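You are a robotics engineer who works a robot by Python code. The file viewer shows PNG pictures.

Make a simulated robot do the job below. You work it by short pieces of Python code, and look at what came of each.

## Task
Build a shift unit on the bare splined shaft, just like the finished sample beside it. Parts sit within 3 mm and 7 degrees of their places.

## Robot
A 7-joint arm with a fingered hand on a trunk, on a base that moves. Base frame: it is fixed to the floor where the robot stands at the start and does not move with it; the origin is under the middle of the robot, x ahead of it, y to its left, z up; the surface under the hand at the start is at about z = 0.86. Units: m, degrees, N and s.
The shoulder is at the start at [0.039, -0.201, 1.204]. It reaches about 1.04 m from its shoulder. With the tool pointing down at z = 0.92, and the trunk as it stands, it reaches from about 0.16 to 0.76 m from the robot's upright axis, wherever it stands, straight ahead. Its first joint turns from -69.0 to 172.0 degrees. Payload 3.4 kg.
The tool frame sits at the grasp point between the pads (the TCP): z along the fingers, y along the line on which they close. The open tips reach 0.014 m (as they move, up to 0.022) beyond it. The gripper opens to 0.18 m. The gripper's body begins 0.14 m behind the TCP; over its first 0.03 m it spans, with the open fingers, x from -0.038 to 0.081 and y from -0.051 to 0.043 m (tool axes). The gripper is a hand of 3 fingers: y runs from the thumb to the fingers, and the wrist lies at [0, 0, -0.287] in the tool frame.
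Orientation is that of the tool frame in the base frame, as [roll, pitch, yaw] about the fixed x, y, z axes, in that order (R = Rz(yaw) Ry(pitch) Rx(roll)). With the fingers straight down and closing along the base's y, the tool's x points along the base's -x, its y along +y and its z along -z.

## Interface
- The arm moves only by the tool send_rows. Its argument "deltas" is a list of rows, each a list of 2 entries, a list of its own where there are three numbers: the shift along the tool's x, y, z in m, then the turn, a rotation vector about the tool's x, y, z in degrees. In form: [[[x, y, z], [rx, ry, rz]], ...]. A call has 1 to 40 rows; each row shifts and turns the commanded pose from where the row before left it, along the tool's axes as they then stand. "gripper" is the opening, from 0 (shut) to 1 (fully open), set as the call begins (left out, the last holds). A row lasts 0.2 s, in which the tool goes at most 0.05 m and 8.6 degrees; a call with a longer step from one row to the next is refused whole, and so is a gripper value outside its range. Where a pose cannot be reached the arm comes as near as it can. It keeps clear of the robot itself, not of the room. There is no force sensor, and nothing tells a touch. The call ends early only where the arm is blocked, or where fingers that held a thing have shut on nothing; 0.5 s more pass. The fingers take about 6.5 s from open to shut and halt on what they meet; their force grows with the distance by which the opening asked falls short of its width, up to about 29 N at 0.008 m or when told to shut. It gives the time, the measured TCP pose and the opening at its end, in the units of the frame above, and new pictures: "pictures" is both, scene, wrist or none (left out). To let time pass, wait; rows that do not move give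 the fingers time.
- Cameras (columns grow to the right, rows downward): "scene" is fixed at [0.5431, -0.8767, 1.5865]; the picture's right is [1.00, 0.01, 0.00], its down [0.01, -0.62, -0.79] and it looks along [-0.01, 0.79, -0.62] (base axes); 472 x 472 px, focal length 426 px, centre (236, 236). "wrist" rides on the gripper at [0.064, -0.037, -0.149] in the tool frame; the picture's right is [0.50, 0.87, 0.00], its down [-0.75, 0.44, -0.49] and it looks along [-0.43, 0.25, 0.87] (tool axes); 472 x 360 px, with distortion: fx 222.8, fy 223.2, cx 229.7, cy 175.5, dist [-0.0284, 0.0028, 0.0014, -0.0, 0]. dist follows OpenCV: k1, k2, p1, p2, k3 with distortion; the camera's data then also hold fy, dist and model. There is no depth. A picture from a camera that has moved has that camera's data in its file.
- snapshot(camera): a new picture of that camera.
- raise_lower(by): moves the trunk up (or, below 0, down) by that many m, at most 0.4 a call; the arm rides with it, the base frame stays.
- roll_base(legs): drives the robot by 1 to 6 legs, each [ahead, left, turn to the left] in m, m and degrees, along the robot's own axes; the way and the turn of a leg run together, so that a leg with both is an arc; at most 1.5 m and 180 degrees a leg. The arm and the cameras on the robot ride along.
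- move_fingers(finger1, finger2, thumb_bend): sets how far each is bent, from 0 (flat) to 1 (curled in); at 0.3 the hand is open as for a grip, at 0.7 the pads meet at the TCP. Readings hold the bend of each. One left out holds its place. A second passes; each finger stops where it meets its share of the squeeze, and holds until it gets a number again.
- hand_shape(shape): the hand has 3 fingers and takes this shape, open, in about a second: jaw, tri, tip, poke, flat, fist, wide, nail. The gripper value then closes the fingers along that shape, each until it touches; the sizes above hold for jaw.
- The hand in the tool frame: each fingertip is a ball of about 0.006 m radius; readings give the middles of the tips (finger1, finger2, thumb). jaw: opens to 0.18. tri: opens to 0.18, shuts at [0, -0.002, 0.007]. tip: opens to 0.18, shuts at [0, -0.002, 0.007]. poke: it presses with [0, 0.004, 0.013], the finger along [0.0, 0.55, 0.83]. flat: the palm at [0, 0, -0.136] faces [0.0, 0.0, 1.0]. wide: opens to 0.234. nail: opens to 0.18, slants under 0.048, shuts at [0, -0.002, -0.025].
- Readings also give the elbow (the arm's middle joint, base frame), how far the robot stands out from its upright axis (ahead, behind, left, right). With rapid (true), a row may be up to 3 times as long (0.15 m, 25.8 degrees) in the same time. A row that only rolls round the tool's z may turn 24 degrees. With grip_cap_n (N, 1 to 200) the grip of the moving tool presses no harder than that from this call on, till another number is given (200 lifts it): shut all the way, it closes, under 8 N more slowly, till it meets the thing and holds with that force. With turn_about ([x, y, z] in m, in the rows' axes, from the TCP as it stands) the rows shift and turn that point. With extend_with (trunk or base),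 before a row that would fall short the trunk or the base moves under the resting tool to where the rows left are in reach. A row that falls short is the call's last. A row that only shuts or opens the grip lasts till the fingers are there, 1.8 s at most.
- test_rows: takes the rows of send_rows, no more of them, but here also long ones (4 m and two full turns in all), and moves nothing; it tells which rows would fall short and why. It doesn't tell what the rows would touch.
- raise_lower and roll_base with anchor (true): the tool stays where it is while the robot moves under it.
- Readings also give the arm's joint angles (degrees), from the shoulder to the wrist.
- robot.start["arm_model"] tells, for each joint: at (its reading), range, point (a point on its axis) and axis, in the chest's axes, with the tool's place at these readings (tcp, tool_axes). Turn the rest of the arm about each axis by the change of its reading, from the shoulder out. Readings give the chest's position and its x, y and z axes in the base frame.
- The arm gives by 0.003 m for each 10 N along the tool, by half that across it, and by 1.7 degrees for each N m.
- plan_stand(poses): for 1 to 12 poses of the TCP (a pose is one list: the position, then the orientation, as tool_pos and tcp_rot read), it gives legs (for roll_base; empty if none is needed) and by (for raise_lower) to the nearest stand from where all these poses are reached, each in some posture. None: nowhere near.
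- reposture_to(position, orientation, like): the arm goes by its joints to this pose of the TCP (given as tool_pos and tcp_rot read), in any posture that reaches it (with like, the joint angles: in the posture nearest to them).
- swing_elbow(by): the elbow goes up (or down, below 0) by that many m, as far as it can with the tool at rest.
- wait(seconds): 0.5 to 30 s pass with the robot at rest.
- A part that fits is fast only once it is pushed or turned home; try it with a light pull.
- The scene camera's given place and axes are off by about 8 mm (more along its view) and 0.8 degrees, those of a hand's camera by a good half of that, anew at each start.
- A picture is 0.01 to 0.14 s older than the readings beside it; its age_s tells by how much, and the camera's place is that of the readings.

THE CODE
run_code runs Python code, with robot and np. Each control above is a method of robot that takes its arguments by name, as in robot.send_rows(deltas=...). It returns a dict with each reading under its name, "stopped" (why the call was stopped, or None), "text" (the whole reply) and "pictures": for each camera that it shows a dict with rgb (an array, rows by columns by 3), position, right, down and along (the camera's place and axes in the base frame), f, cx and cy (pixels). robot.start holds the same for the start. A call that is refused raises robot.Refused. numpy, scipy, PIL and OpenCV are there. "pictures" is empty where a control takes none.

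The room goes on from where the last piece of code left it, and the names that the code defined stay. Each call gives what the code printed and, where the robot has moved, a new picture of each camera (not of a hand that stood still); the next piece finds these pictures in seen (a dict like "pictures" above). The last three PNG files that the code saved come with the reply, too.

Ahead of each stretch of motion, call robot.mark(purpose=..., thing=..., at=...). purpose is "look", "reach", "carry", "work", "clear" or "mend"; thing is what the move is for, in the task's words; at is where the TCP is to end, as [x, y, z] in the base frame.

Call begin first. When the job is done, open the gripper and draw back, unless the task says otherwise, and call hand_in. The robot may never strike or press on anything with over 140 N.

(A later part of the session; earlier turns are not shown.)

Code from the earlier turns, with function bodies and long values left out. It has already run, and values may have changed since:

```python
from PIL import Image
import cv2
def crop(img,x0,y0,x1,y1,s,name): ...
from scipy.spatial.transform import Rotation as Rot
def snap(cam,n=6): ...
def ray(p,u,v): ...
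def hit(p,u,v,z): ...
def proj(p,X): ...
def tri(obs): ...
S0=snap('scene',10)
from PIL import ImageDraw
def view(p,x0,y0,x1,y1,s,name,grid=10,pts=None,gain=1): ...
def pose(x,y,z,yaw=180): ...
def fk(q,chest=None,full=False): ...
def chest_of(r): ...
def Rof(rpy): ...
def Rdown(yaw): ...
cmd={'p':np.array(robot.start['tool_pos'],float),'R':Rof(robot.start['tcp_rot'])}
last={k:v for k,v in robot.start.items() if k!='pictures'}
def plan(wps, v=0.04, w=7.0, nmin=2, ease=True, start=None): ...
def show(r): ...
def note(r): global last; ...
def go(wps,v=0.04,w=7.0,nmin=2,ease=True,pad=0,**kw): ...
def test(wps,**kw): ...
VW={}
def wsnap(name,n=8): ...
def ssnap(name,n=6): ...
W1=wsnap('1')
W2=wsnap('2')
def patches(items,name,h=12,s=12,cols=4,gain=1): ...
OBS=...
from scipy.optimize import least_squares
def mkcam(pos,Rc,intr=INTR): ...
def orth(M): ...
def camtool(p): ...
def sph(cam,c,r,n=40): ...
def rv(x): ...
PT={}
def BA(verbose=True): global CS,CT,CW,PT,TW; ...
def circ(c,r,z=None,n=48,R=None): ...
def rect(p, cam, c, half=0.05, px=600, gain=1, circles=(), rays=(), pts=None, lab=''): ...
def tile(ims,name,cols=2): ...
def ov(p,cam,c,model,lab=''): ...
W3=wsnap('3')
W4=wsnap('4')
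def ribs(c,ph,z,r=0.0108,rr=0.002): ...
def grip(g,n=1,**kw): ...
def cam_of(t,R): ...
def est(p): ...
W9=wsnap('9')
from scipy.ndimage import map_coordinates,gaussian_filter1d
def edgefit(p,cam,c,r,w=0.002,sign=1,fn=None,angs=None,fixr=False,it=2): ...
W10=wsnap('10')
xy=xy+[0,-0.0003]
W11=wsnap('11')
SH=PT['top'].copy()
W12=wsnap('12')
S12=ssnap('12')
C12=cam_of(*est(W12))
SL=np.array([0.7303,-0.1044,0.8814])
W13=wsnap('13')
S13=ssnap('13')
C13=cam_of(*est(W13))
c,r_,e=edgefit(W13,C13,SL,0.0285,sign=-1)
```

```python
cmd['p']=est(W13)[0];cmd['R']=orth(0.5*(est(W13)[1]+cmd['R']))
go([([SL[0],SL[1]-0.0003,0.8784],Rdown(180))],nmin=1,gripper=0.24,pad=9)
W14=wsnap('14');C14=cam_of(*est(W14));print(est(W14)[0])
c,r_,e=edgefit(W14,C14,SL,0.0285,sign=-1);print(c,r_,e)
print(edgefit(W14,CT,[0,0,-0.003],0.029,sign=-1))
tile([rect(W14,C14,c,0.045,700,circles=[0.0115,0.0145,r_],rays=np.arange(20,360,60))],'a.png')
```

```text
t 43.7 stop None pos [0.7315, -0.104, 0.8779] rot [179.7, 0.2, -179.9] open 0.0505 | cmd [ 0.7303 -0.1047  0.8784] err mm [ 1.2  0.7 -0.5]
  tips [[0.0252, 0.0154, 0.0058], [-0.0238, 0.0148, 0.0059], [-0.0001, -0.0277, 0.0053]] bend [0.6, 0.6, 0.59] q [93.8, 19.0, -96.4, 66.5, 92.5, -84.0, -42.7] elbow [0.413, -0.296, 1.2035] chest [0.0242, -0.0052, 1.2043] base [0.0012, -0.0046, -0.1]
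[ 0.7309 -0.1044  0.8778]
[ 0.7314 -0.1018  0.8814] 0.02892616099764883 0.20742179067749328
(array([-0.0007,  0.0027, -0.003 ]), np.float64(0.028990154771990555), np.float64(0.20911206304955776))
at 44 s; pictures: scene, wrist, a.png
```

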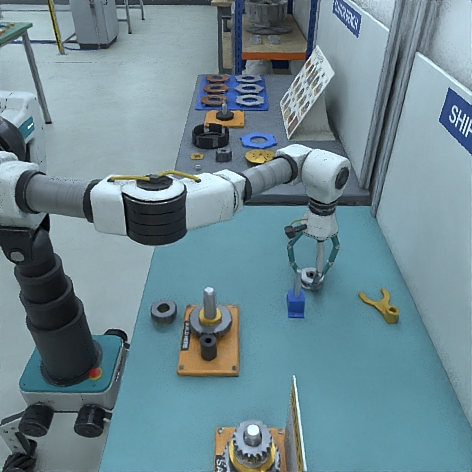

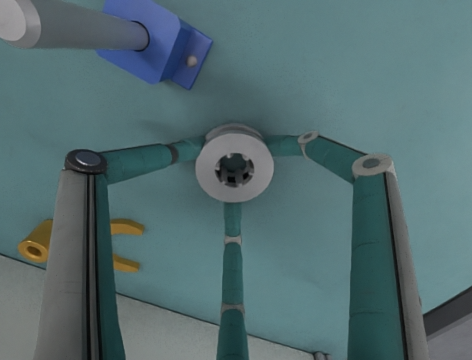

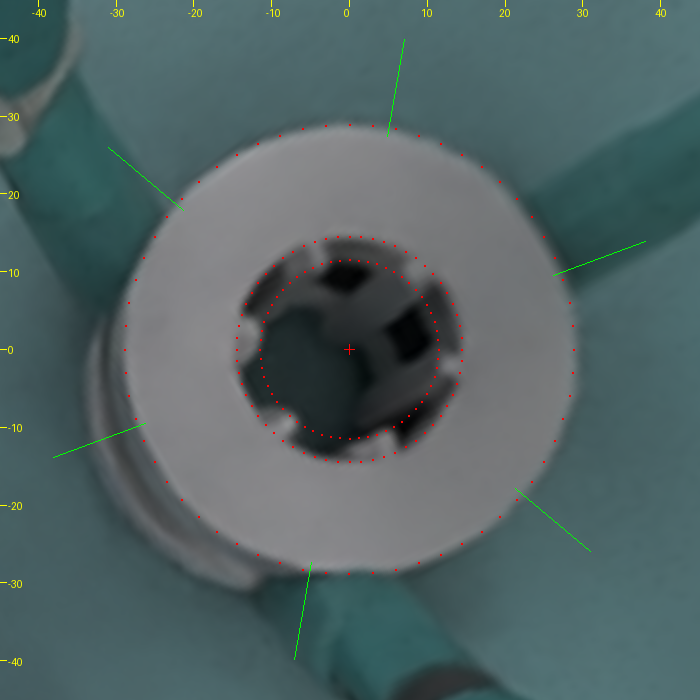

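```python
robot.mark(purpose='carry',thing='sleeve',at=[SH[0],SH[1],0.927])
cmd['p']=est(W14)[0];cmd['R']=orth(0.5*(est(W14)[1]+cmd['R']))
R=Rdown(189);off=R@np.array([-0.0003,0.002,0])
p=cmd['p']
go([([p[0]-0.002,p[1]+0.001,0.93],Rdown(180)),([0.68,-0.11,1.015],Rdown(182)),([0.55,-0.215,1.03],Rdown(188)),([SH[0]-off[0],SH[1]-off[1],1.010],R)],v=0.03)
W15=wsnap('15');S15=ssnap('15');C15=cam_of(*est(W15));print(est(W15)[0])
view(W15,0,0,472,360,3,'a.png',grid=20,pts=proj(C15,np.array(list(PT.values()))))
view(S15,170,245,250,340,10,'b.png')
patches([(W13,233,162,'13'),(W14,233,162,'14'),(W15,233,162,'15')],'c.png',h=46,s=6,gain=1.4)
```

```text
t 47.2 stop None pos [0.4943, -0.2625, 1.0112] rot [179.8, -0.2, -171.0] open 0.0504 | cmd [ 0.4935 -0.2624  1.01  ] err mm [ 0.8047 -0.0632  1.2   ]
  tips [[0.0262, 0.0153, 0.0052], [-0.0238, 0.0148, 0.0059], [-0.0002, -0.0275, 0.0053]] bend [0.6, 0.61, 0.59] q [107.6, 61.7, -90.7, 123.8, 102.1, -96.3, -36.3] elbow [0.2415, -0.5239, 1.2569] chest [0.0213, -0.0063, 1.2075] base [0.0012, -0.0046, -0.1]
[ 0.4937 -0.2624  1.0104]
at 47 s; pictures: scene, wrist, a.png, b.png, c.png
```

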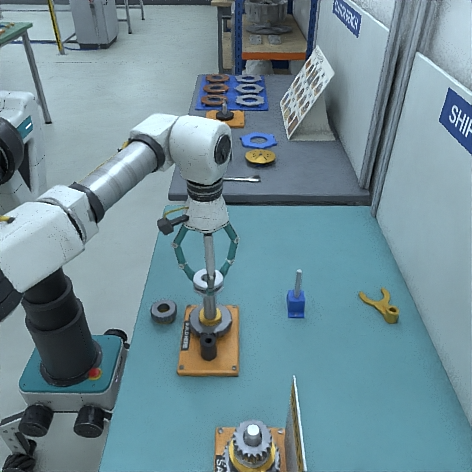

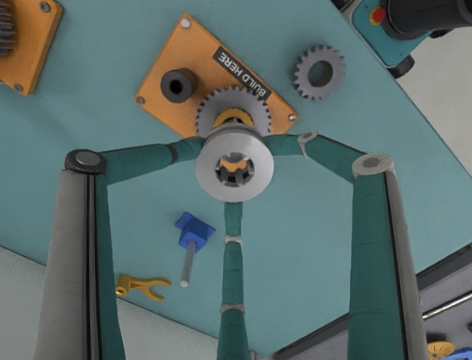

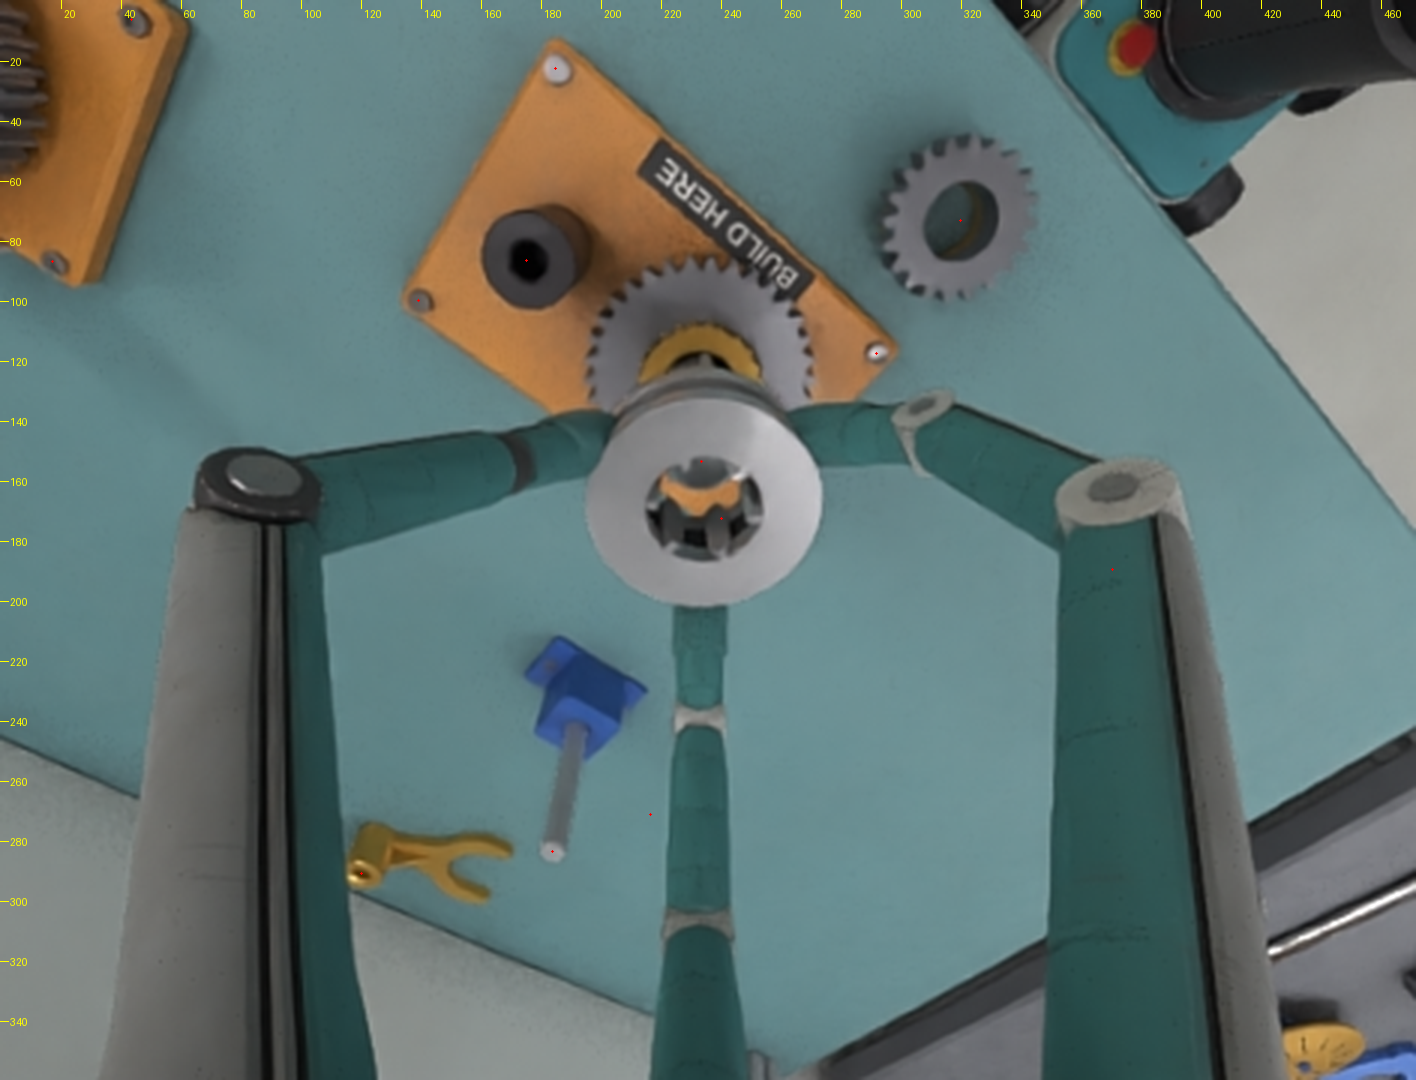

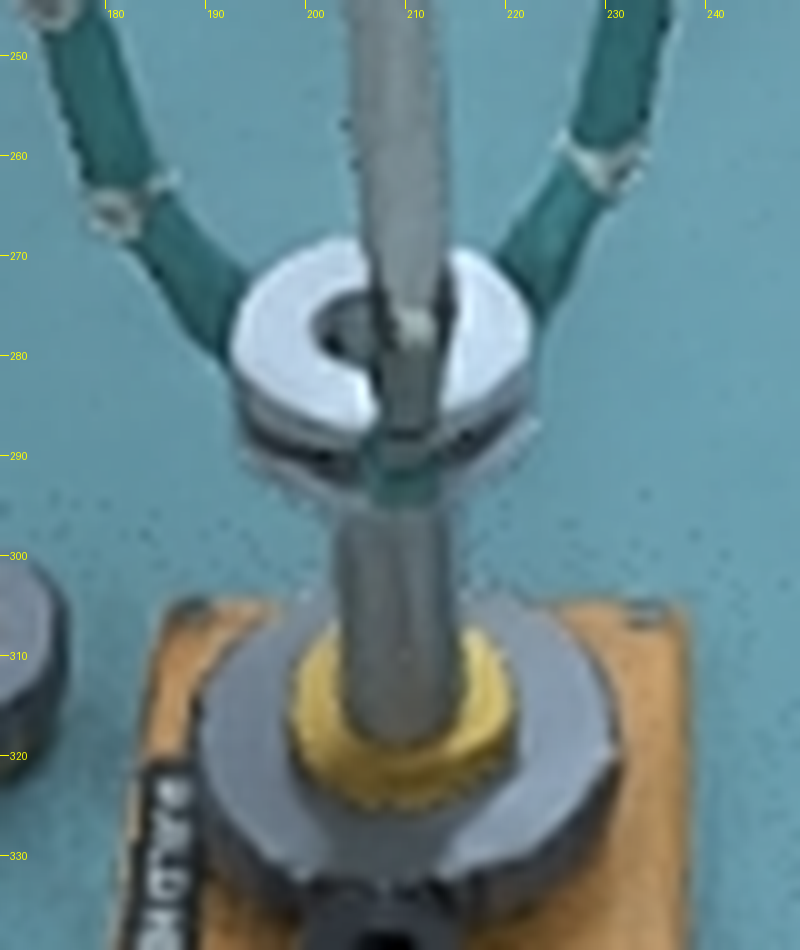

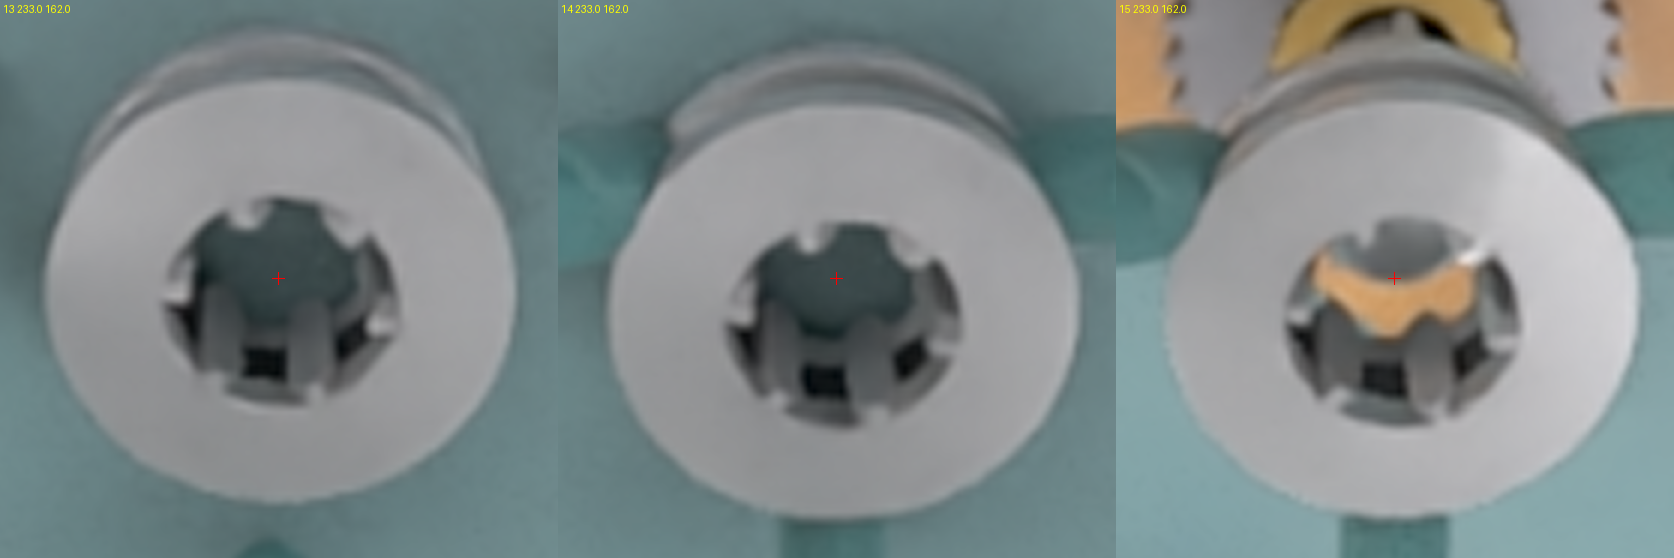

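```python
def edges3(p,cam,c,Rm,r,w,sign,angs=None,fn=None):
    img=p['f32']@np.array([.3,.59,.11]) if fn is None else fn(p['f32'])
    out=[]
    for a in np.radians(np.arange(0,360,3) if angs is None else np.array(angs)):
        rs=np.linspace(r-w,r+w,121);d=Rm@np.array([np.cos(a),np.sin(a),0]);uv=proj(cam,c+np.outer(rs,d))
        v=map_coordinates(img,[uv[:,1],uv[:,0]],order=1);g=gaussian_filter1d(v,12,order=1,mode='nearest');g=g*sign if sign else np.abs(g)
        out.append(uv[np.argmax(g)])
    return np.array(out)
def circle5(p,cam,c,r,w=0.0015,sign=-1,angs=None,fn=None,tilt=(0,0)):
    x=np.r_[c,np.radians(tilt)]
    for _ in range(2):
        E=edges3(p,cam,x[:3],rv([x[3],x[4],0]),r,w,sign,angs,fn);D=np.array([ray(cam,*e)[1] for e in E]);o=cam['position']
        def res(x):
            n=rv([x[3],x[4],0])[:,2];X=o+D*(((x[:3]-o)@n)/(D@n))[:,None];return (np.linalg.norm(X-x[:3],axis=1)-r)*1000
        s=least_squares(res,x,loss='soft_l1',f_scale=0.15,x_scale=[.001,.001,.001,.02,.02]);x=s.x
    return x[:3],rv([x[3],x[4],0])[:,2],np.median(np.abs(s.fun))
red=lambda a:a[...,0]
def pnp(p,obs):
    t0,R0=est(p)
    def res(x):
        cam=cam_of(t0+x[:3],rv(x[3:])@R0)
        return np.r_[np.concatenate([(proj(cam,PT[n])[0]-uv)/0.3 for n,uv in obs.items()]),x[:3]/0.0007,np.degrees(x[3:])/0.08]
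    s=least_squares(res,np.zeros(6),x_scale=0.001,loss='soft_l1')
    print('pnp',s.x[:3]*1000,np.degrees(s.x[3:]),'res',(s.fun[:-6]*0.3).round(1))
    return t0+s.x[:3],rv(s.x[3:])@R0
o={'b1':(185.2,22.7),'b2':(139.6,99.7),'b4':(291.8,117),'sock':(175.4,86.4),'small':(319.8,73.1),'rail':(183.7,283.3),'s2':(17.2,87.2),'s1':(45.1,7)}
patches([(W15,*uv,n) for n,uv in o.items()],'a.png',h=15,s=9)
t,R=pnp(W15,o);print(t,Rot.from_matrix(R).as_euler('xyz',degrees=True))
print('12',circle5(W12,C12,SL,0.029,fn=red))
print('13',circle5(W13,C13,SL,0.029,fn=red))
print('14',circle5(W14,C14,[0.7314,-0.1018,0.8814],0.029,fn=red))
C15=cam_of(t,R)
c,n,e=circle5(W15,C15,t+R@np.array([-0.0007,0.0027,-0.003]),0.029,fn=red);print('15',c,n,e,'bottom',c-0.021*n,'shaft',SH)
print('in tool',R.T@(c-t),R.T@n)
tile([rect(W15,C15,c,0.035,600,circles=[0.0115,0.0145,0.029],rays=np.arange(0.5,360,60)),rect(S15,CS,c,0.035,600,circles=[0.0145,0.029])],'b.png')
```

```text
pnp [ 0.015  -0.2017  0.4232] [-0.0705  0.0321 -0.0357] res [-0.1 -0.  -0.1  0.1 -0.   0.3  0.   0.  -0.   0.2  0.4 -0.1  0.5 -0.1
 -1.  -0.4]
[ 0.4937 -0.2626  1.0108] [ 179.9358   -0.2335 -171.032 ]
12 (array([ 0.7305, -0.1042,  0.881 ]), array([0.0188, 0.0221, 0.9996]), np.float64(0.10949884978587836))
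13 (array([ 0.7302, -0.1044,  0.8815]), array([-0.0033, -0.0026,  1.    ]), np.float64(0.07864188468654706))
14 (array([ 0.7311, -0.1017,  0.8818]), array([-0.0012,  0.0333,  0.9994]), np.float64(0.09370454687328451))
15 [ 0.4931 -0.2603  1.0151] [0.0004 0.0452 0.999 ] 0.10736368348165937 bottom [ 0.4931 -0.2612  0.9942] shaft [ 0.4935 -0.2604  0.983 ]
in tool [ 0.0002  0.0024 -0.0043] [-0.0034  0.0457 -0.9989]
at 47 s; pictures: a.png, b.png
```

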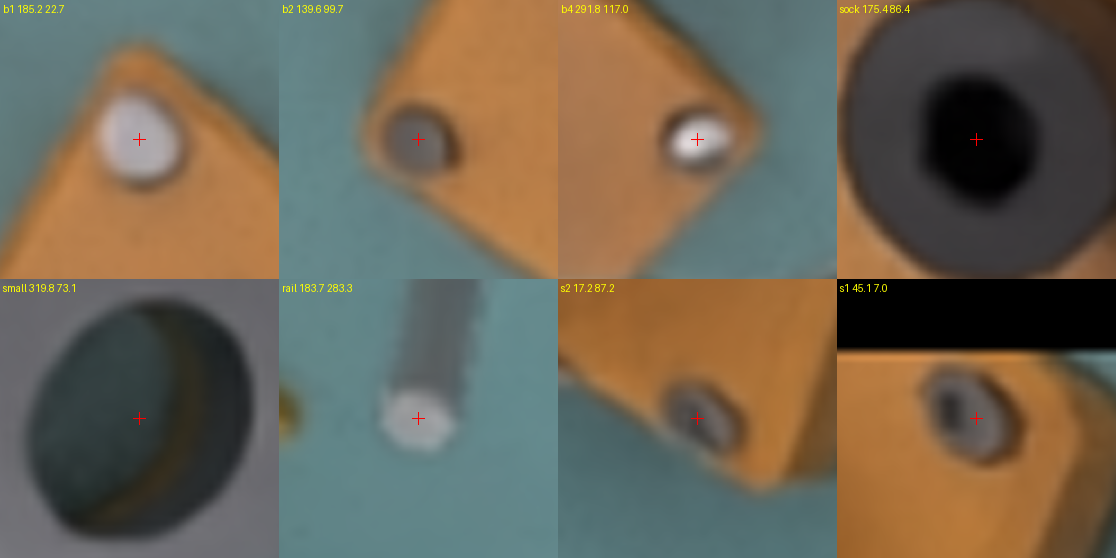

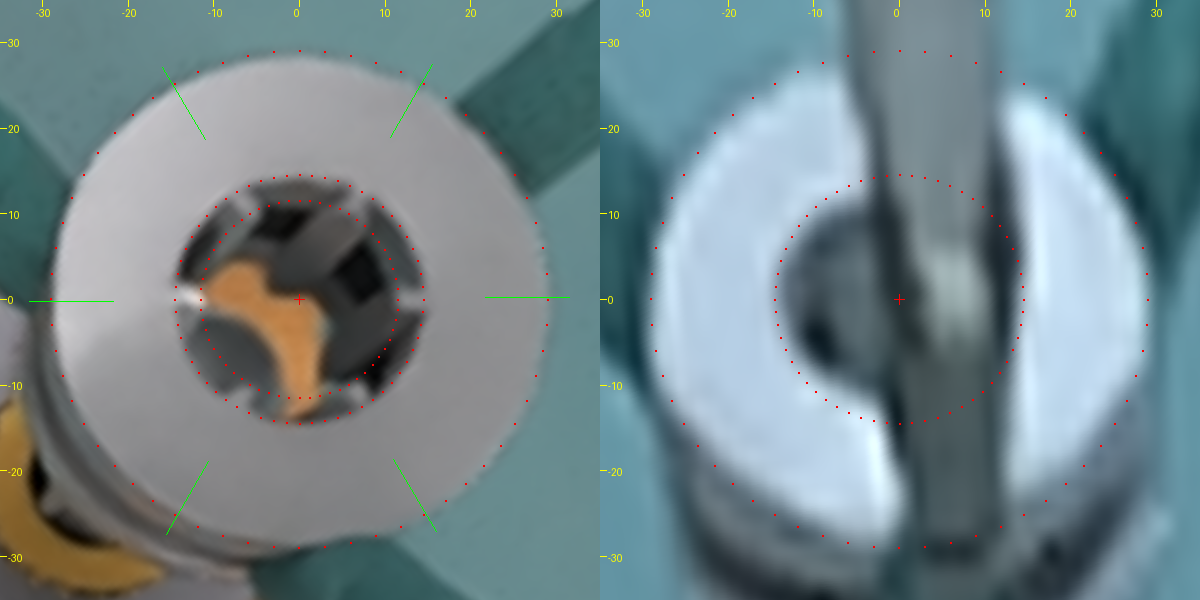

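```python
cmd['p'],cmd['R']=t.copy(),orth(0.6*R+0.4*cmd['R'])
Rs=rv(np.radians([2.3,0,0]))@R
mid=np.array([0.0002,0.0019,0.0062]);xy=(SH-Rs@mid)[:2];print(xy)
go([([*xy,1.003],Rs),([*xy,0.979],None)],v=0.004,w=1.2)
W16=wsnap('16');t,R=est(W16);print(t)
c,n,e=circle5(W16,CT,np.array([0.0002,0.0024,-0.0043]),0.029,fn=red);print(c,n,e,R@n)
print('top in tool',edgefit(W16,CT,[0,0.002,t[2]-SH[2]],0.008,w=0.0015,sign=-1))
view(W16,170,105,300,220,8,'a.png')
```

```text
[ 0.494  -0.2625]
t 49.3 stop None pos [0.4941, -0.2626, 0.9796] rot [177.9, -0.1, -171.0] open 0.0504 | cmd [ 0.494  -0.2625  0.979 ] err mm [ 0.1015 -0.0898  0.6   ]
  tips [[0.0254, 0.0149, 0.0054], [-0.0238, 0.0148, 0.0059], [-0.0002, -0.0275, 0.0053]] bend [0.6, 0.61, 0.59] q [104.0, 63.4, -91.4, 124.5, 99.4, -92.4, -37.7] elbow [0.2345, -0.5296, 1.2443] chest [0.0218, -0.0056, 1.2071] base [0.0012, -0.0046, -0.1]
[ 0.4929 -0.2621  0.9791]
[-0.0002  0.0026 -0.0038] [ 0.0085 -0.0375  0.9993] 0.1215354852154224 [-0.0094 -0.0016 -1.    ]
top in tool (array([ 0.0002,  0.0026, -0.0039]), np.float64(0.008054340309648545), np.float64(0.15095350929275955))
at 49 s; pictures: scene, wrist, a.png
```

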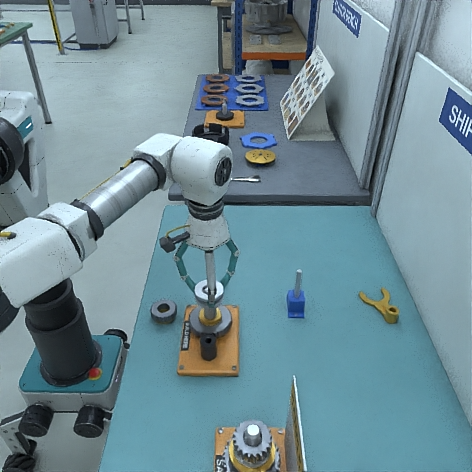

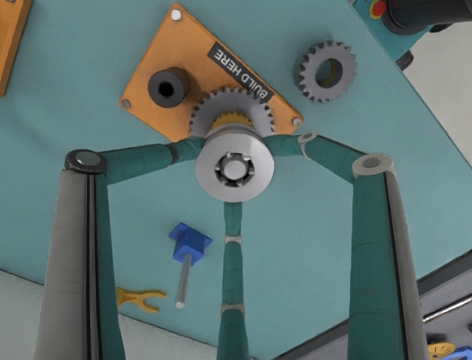

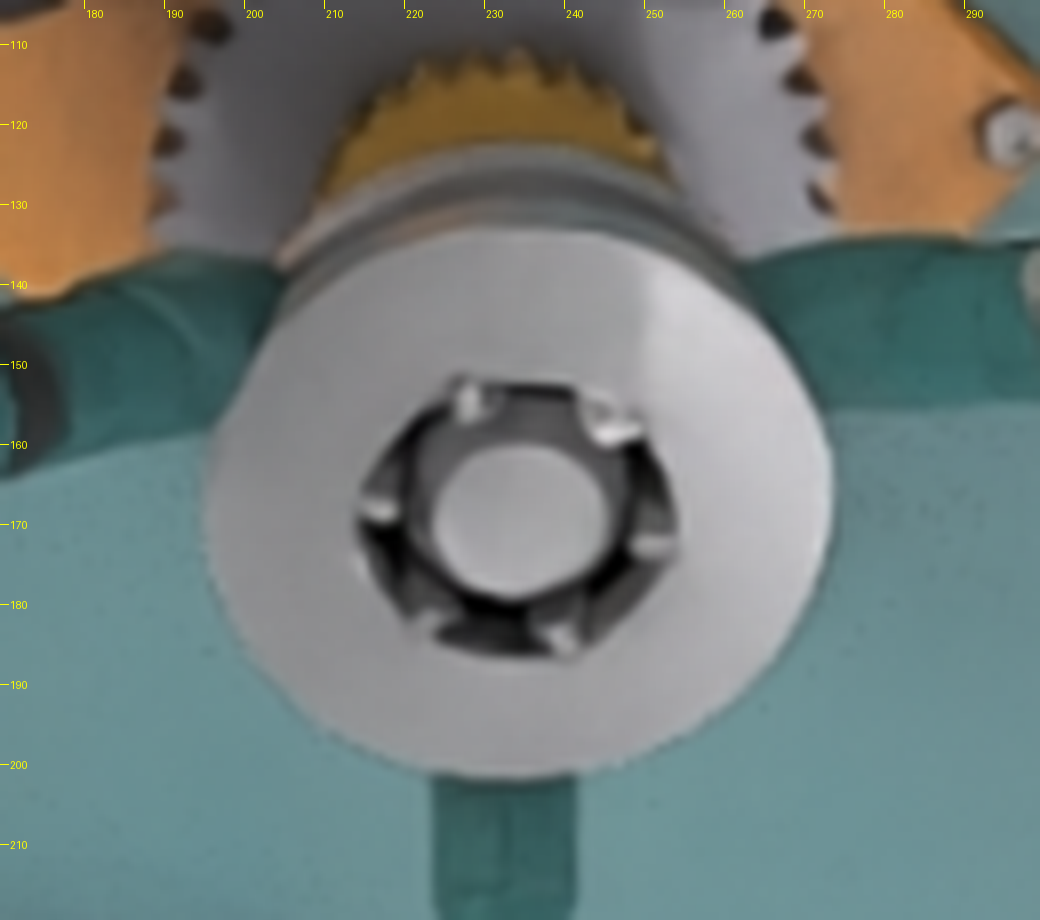

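```python
go([([*xy,0.9245],None)],v=0.008)
W17=wsnap('17');S17=ssnap('17');t,R=est(W17);print(t)
C17=cam_of(t,R)
an=np.arange(75,375,3)
c,n,e=circle5(W17,C17,t+R@np.array([0,0.0024,-0.004]),0.029,fn=red,angs=an,sign=0);print(c,n,e,R.T@(c-t))
view(W17,100,20,380,300,4,'a.png');view(S17,165,260,255,370,9,'b.png')
```

```text
t 51.4 stop None pos [0.4947, -0.2627, 0.9309] rot [177.8, 0.3, -170.9] open 0.0504 | cmd [ 0.494  -0.2625  0.9245] err mm [ 0.7015 -0.1898  6.4   ]
  tips [[0.0254, 0.0149, 0.0054], [-0.0238, 0.0148, 0.0059], [-0.0002, -0.0275, 0.0053]] bend [0.6, 0.61, 0.59] q [99.9, 63.9, -95.0, 125.2, 93.7, -87.3, -38.0] elbow [0.2354, -0.5313, 1.2256] chest [0.0199, -0.0054, 1.2069] base [0.0012, -0.0046, -0.1]
[ 0.4941 -0.2624  0.9301]
[ 0.4938 -0.2602  0.9341] [ 0.02   -0.0054  0.9998] 0.14287305870221492 [-0.0001  0.0024 -0.004 ]
at 51 s; pictures: scene, wrist, a.png, b.png
```

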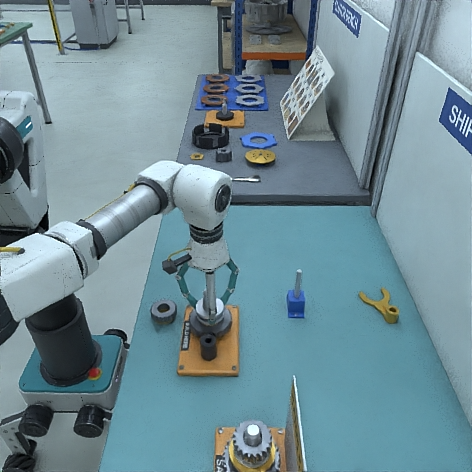

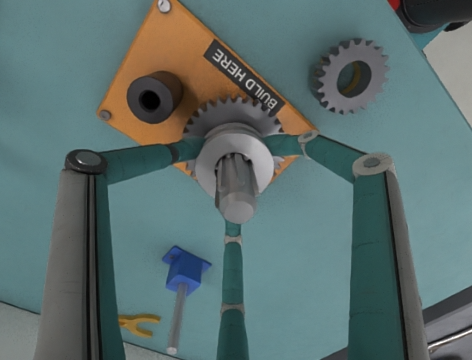

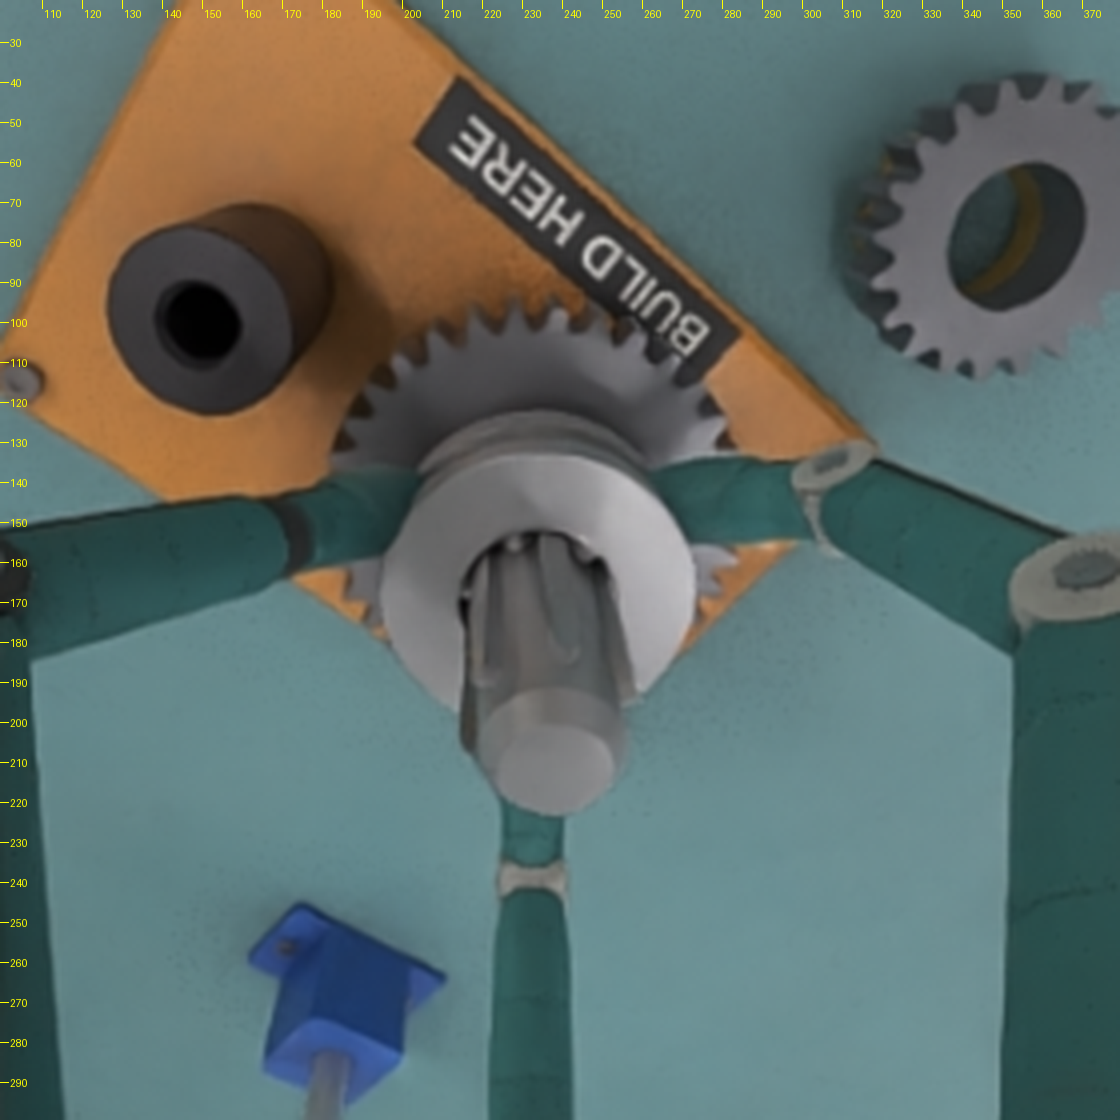

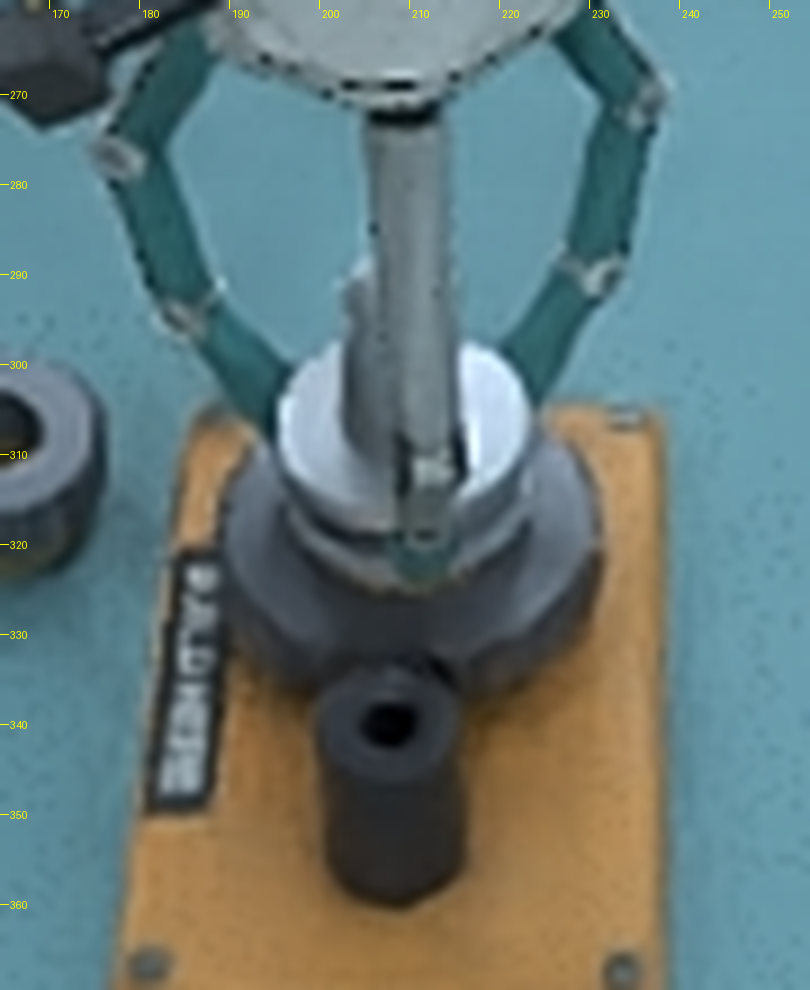

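```python
dS=0.5*(PT['s1']-PT['b4']+PT['s2']-PT['b3']);sc=PT['top']+dS;ss=PT['sock']+dS;print(sc,ss)
def unroll(p,cam,c,r,z0,z1,a0=None,da=70,s=10000,gain=1.4,lab=''):
    if a0 is None:a0=np.degrees(np.arctan2(cam['position'][1]-c[1],cam['position'][0]-c[0]))
    H=int((z1-z0)*s);Wd=330
    A,Zz=np.meshgrid(np.radians(np.linspace(a0-da,a0+da,Wd)),np.linspace(z1,z0,H))
    uv=proj(cam,np.stack([c[0]+r*np.cos(A).ravel(),c[1]+r*np.sin(A).ravel(),Zz.ravel()],1)).astype(np.float32)
    a=cv2.remap(p['f32'].astype(np.float32),uv[:,0].reshape(H,Wd),uv[:,1].reshape(H,Wd),cv2.INTER_CUBIC)
    im=Image.fromarray((255*(np.clip(a,0,255)/255)**(1/gain)).astype(np.uint8));d=ImageDraw.Draw(im)
    for z in range(int(np.ceil(z0*200))*5,int(z1*1000)+1,5):
        y=(z1-z/1000)*s;d.line([0,y,10,y],fill=(255,255,0));d.text((12,y-5),str(z),fill=(255,255,0));d.line([Wd/2-3,y,Wd/2+3,y],fill=(255,0,0))
    d.text((60,2),lab,fill=(255,0,0))
    return im
tile([unroll(W2,CW['2'],sc,0.029,0.895,0.97,lab='sample w2'),unroll(W1,CW['1'],sc,0.029,0.895,0.97,lab='sample w1'),unroll(S17,CS,SH,0.029,0.895,0.97,lab='build scene'),unroll(W17,C17,SH,0.029,0.895,0.97,lab='build w17')],'a.png',4)
tile([unroll(W10,CW['10'],SL,0.029,0.843,0.9,lab='w10'),unroll(W9,CW['9'],SL,0.029,0.843,0.9),unroll(W4,CW['4'],SL,0.029,0.843,0.9),unroll(S0,CS,SL,0.029,0.843,0.9),
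 unroll(W10,CW['10'],PT['boss'],0.013,0.843,0.9,lab='boss'),unroll(W3,CW['3'],PT['boss'],0.013,0.843,0.9),unroll(W14,C14,PT['boss'],0.013,0.843,0.9),unroll(S0,CS,PT['boss'],0.013,0.843,0.9)],'b.png',4)
fc=[0.876,-0.175,0.865]
tile([rect(W12,C12,fc,0.07,600),rect(W13,C13,fc,0.07,600),rect(S0,CS,fc,0.07,600),rect(W2,CW['2'],[sc[0],sc[1]-0.03,0.9255],0.07,600,1.3)],'c.png')
```

```text
[ 0.5756 -0.5501  0.983 ] [ 0.5764 -0.6254  0.9198]
at 51 s; pictures: a.png, b.png, c.png
```

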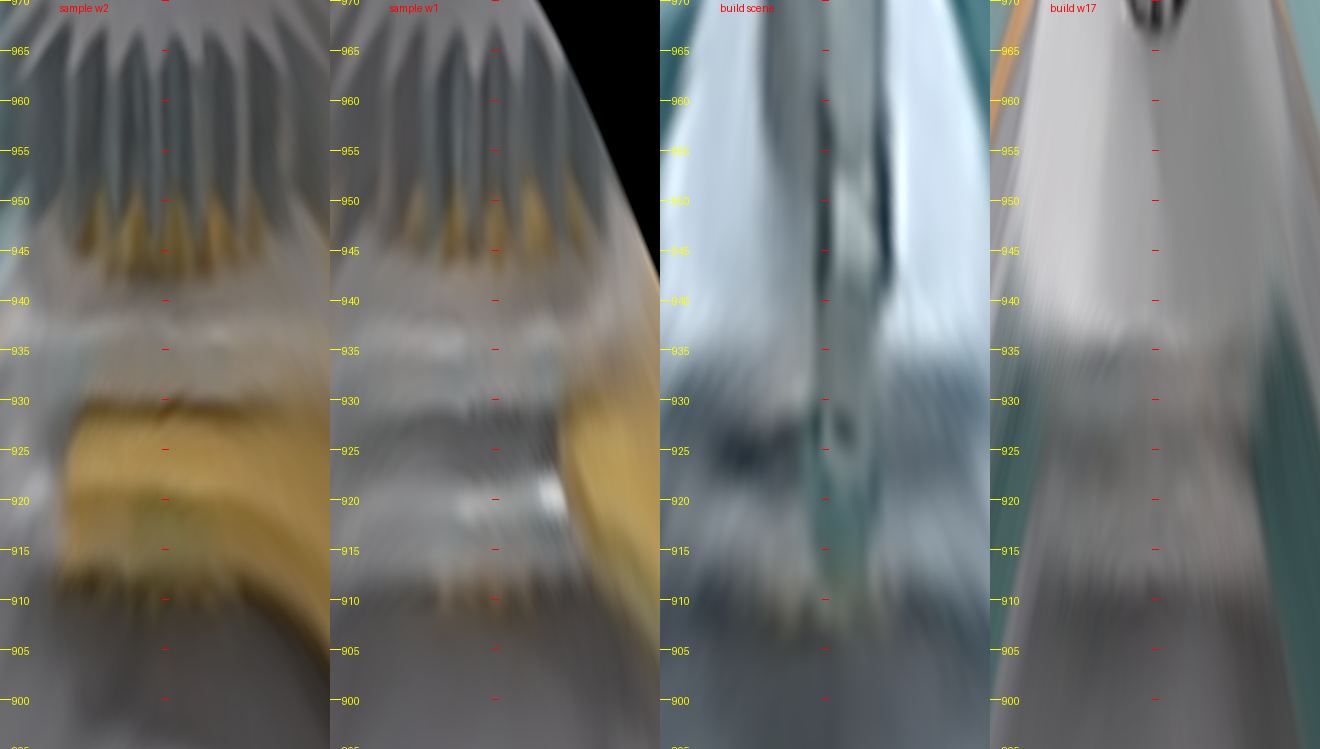

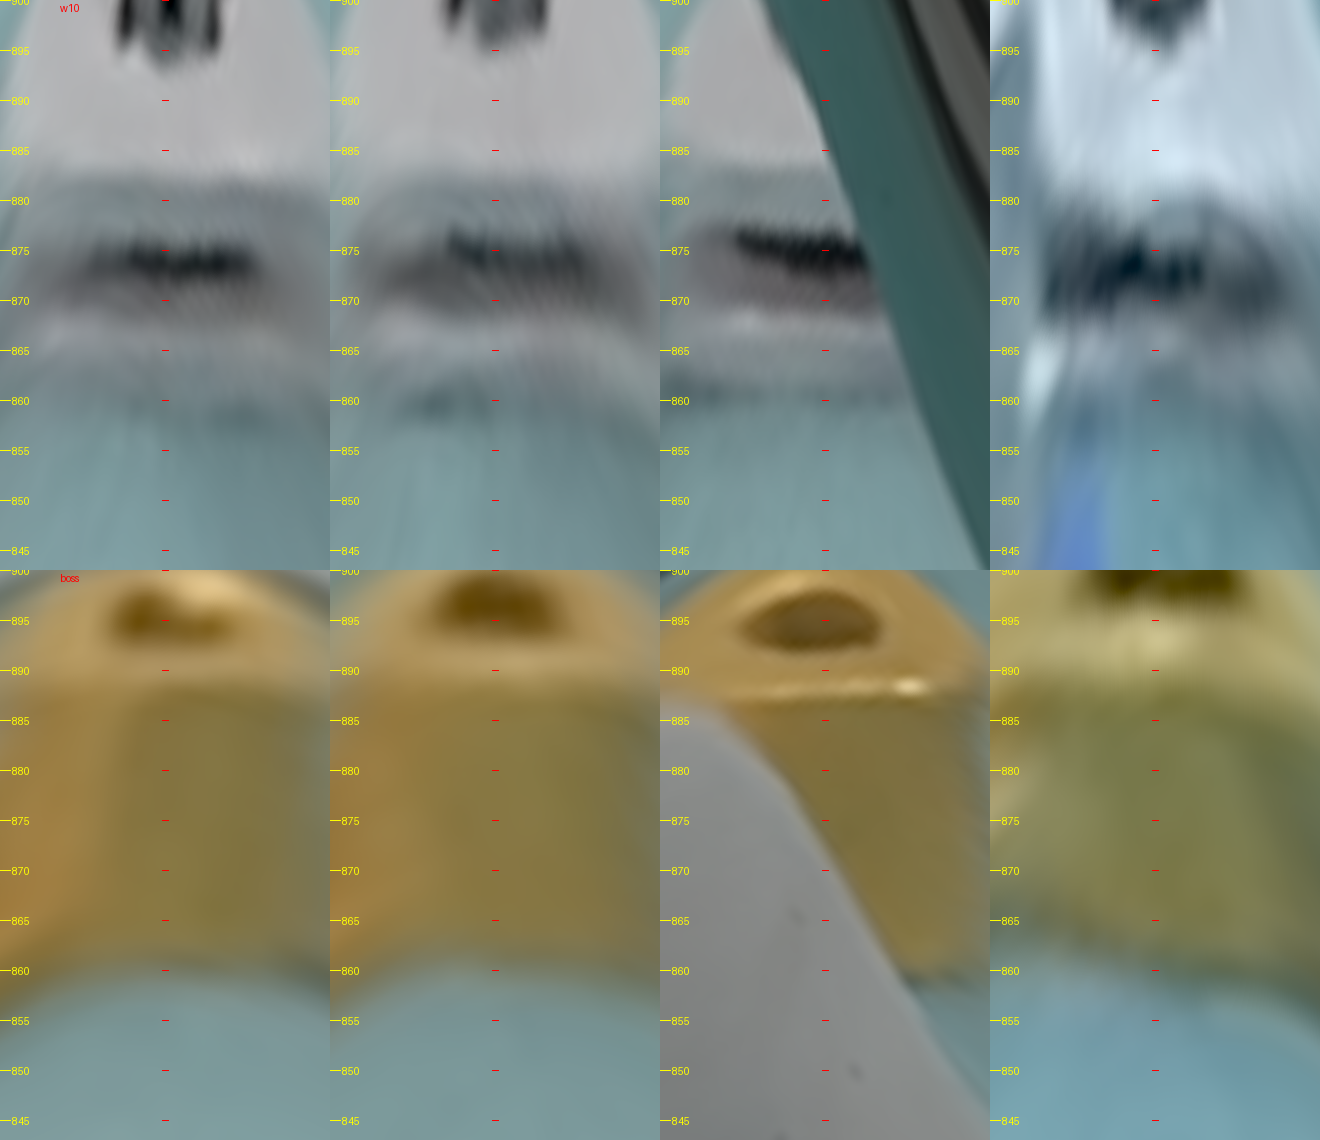

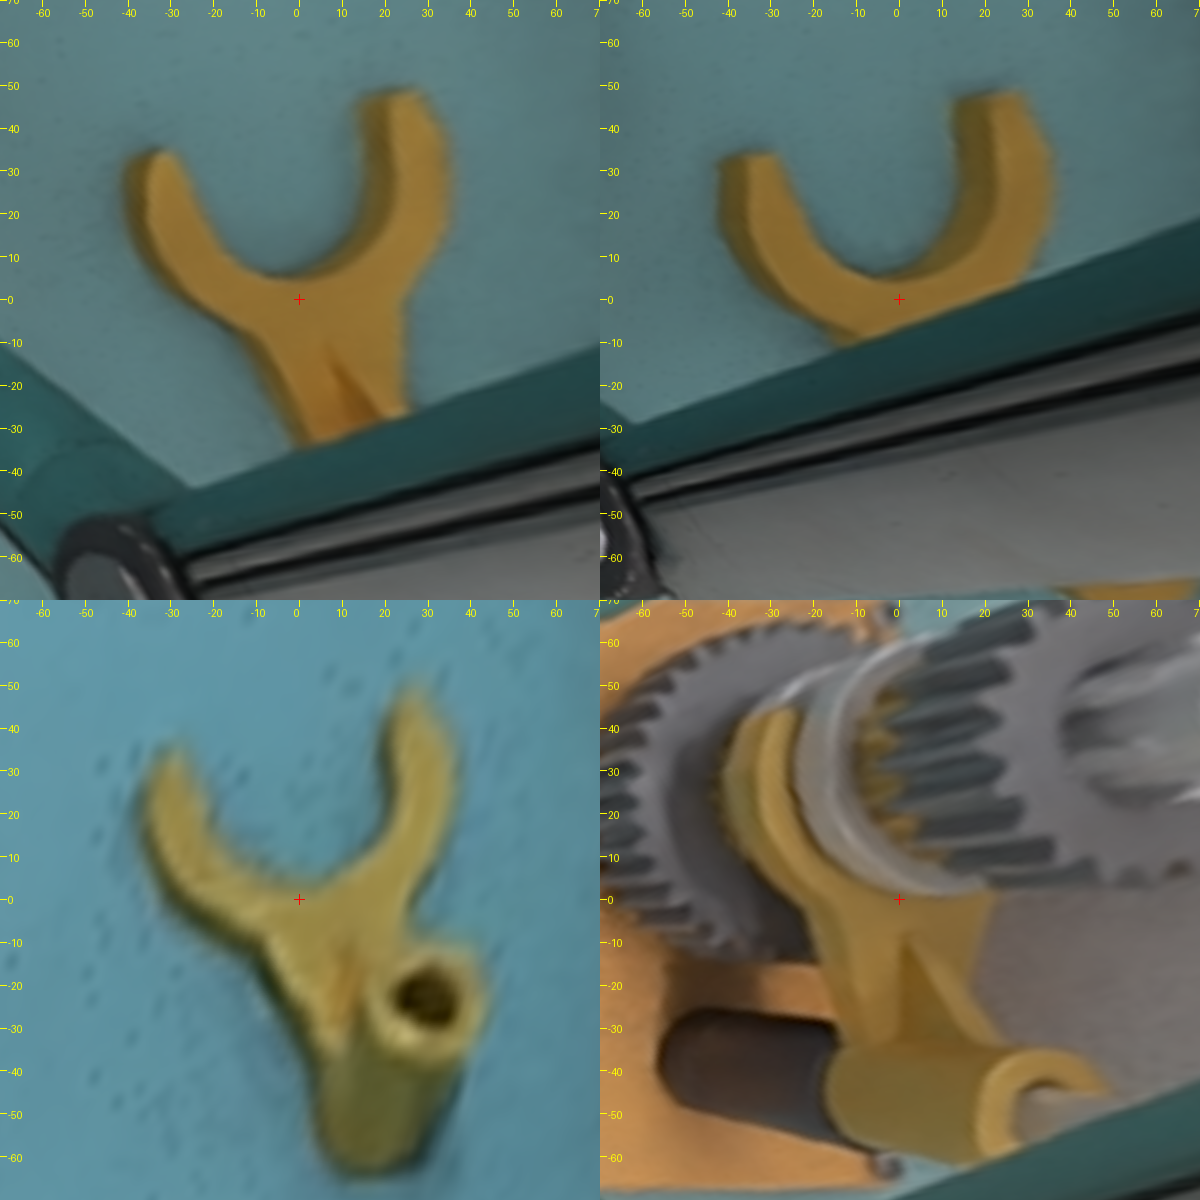

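```python
for uv in [(111,320.7),(358,310.7),(200,317.5)]:print('wall w9',hit(CW['9'],*uv,0.86))
for uv in [(378,220),(470,425),(413,298)]:print('wall sc',hit(CS,*uv,0.86))
for uv in [(0,216),(305,320)]:print('wall w12',hit(C12,*uv,0.86))
def hitx(cam,u,v,x):
    o,d=ray(cam,u,v);return o+d*(x-o[0])/d[0]
def hity(cam,u,v,y):
    o,d=ray(cam,u,v);return o+d*(y-o[1])/d[1]
print('wall top',hitx(CS,418,53,0.97),hitx(CS,471,90,0.97),'sign',hitx(CS,294,376,0.64))
for uv in [(165,206),(101,470)]: print('edge',hit(CS,*uv,0.86))
t,R=est(W13)
pts=np.vstack([proj(CS,circ(t,0.05,t[2]+h)) for h in (0.15,0.287)]+[proj(CS,t+[0,0,h]) for h in np.arange(0,0.4,0.02)])
view(S13,240,100,400,300,6,'a.png',pts=pts)
view(S0,330,0,472,330,4,'b.png',grid=20)
view(W14,0,200,472,360,3,'c.png',grid=20)
```

```text
wall w9 [ 0.9694 -0.6012  0.86  ]
wall w9 [ 0.9643 -0.0018  0.86  ]
wall w9 [ 0.9651 -0.3759  0.86  ]
wall sc [0.9668 0.1641 0.86  ]
wall sc [ 0.9687 -0.4698  0.86  ]
wall sc [ 0.9678 -0.1562  0.86  ]
wall w12 [ 0.9648 -0.3073  0.86  ]
wall w12 [0.9562 0.1768 0.86  ]
wall top [0.97   0.1889 1.3231] [ 0.97   -0.0953  1.3309] sign [ 0.64   -0.4799  1.0145]
edge [0.3259 0.2259 0.86  ]
edge [ 0.3324 -0.5548  0.86  ]
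at 51 s; pictures: a.png, b.png, c.png
```

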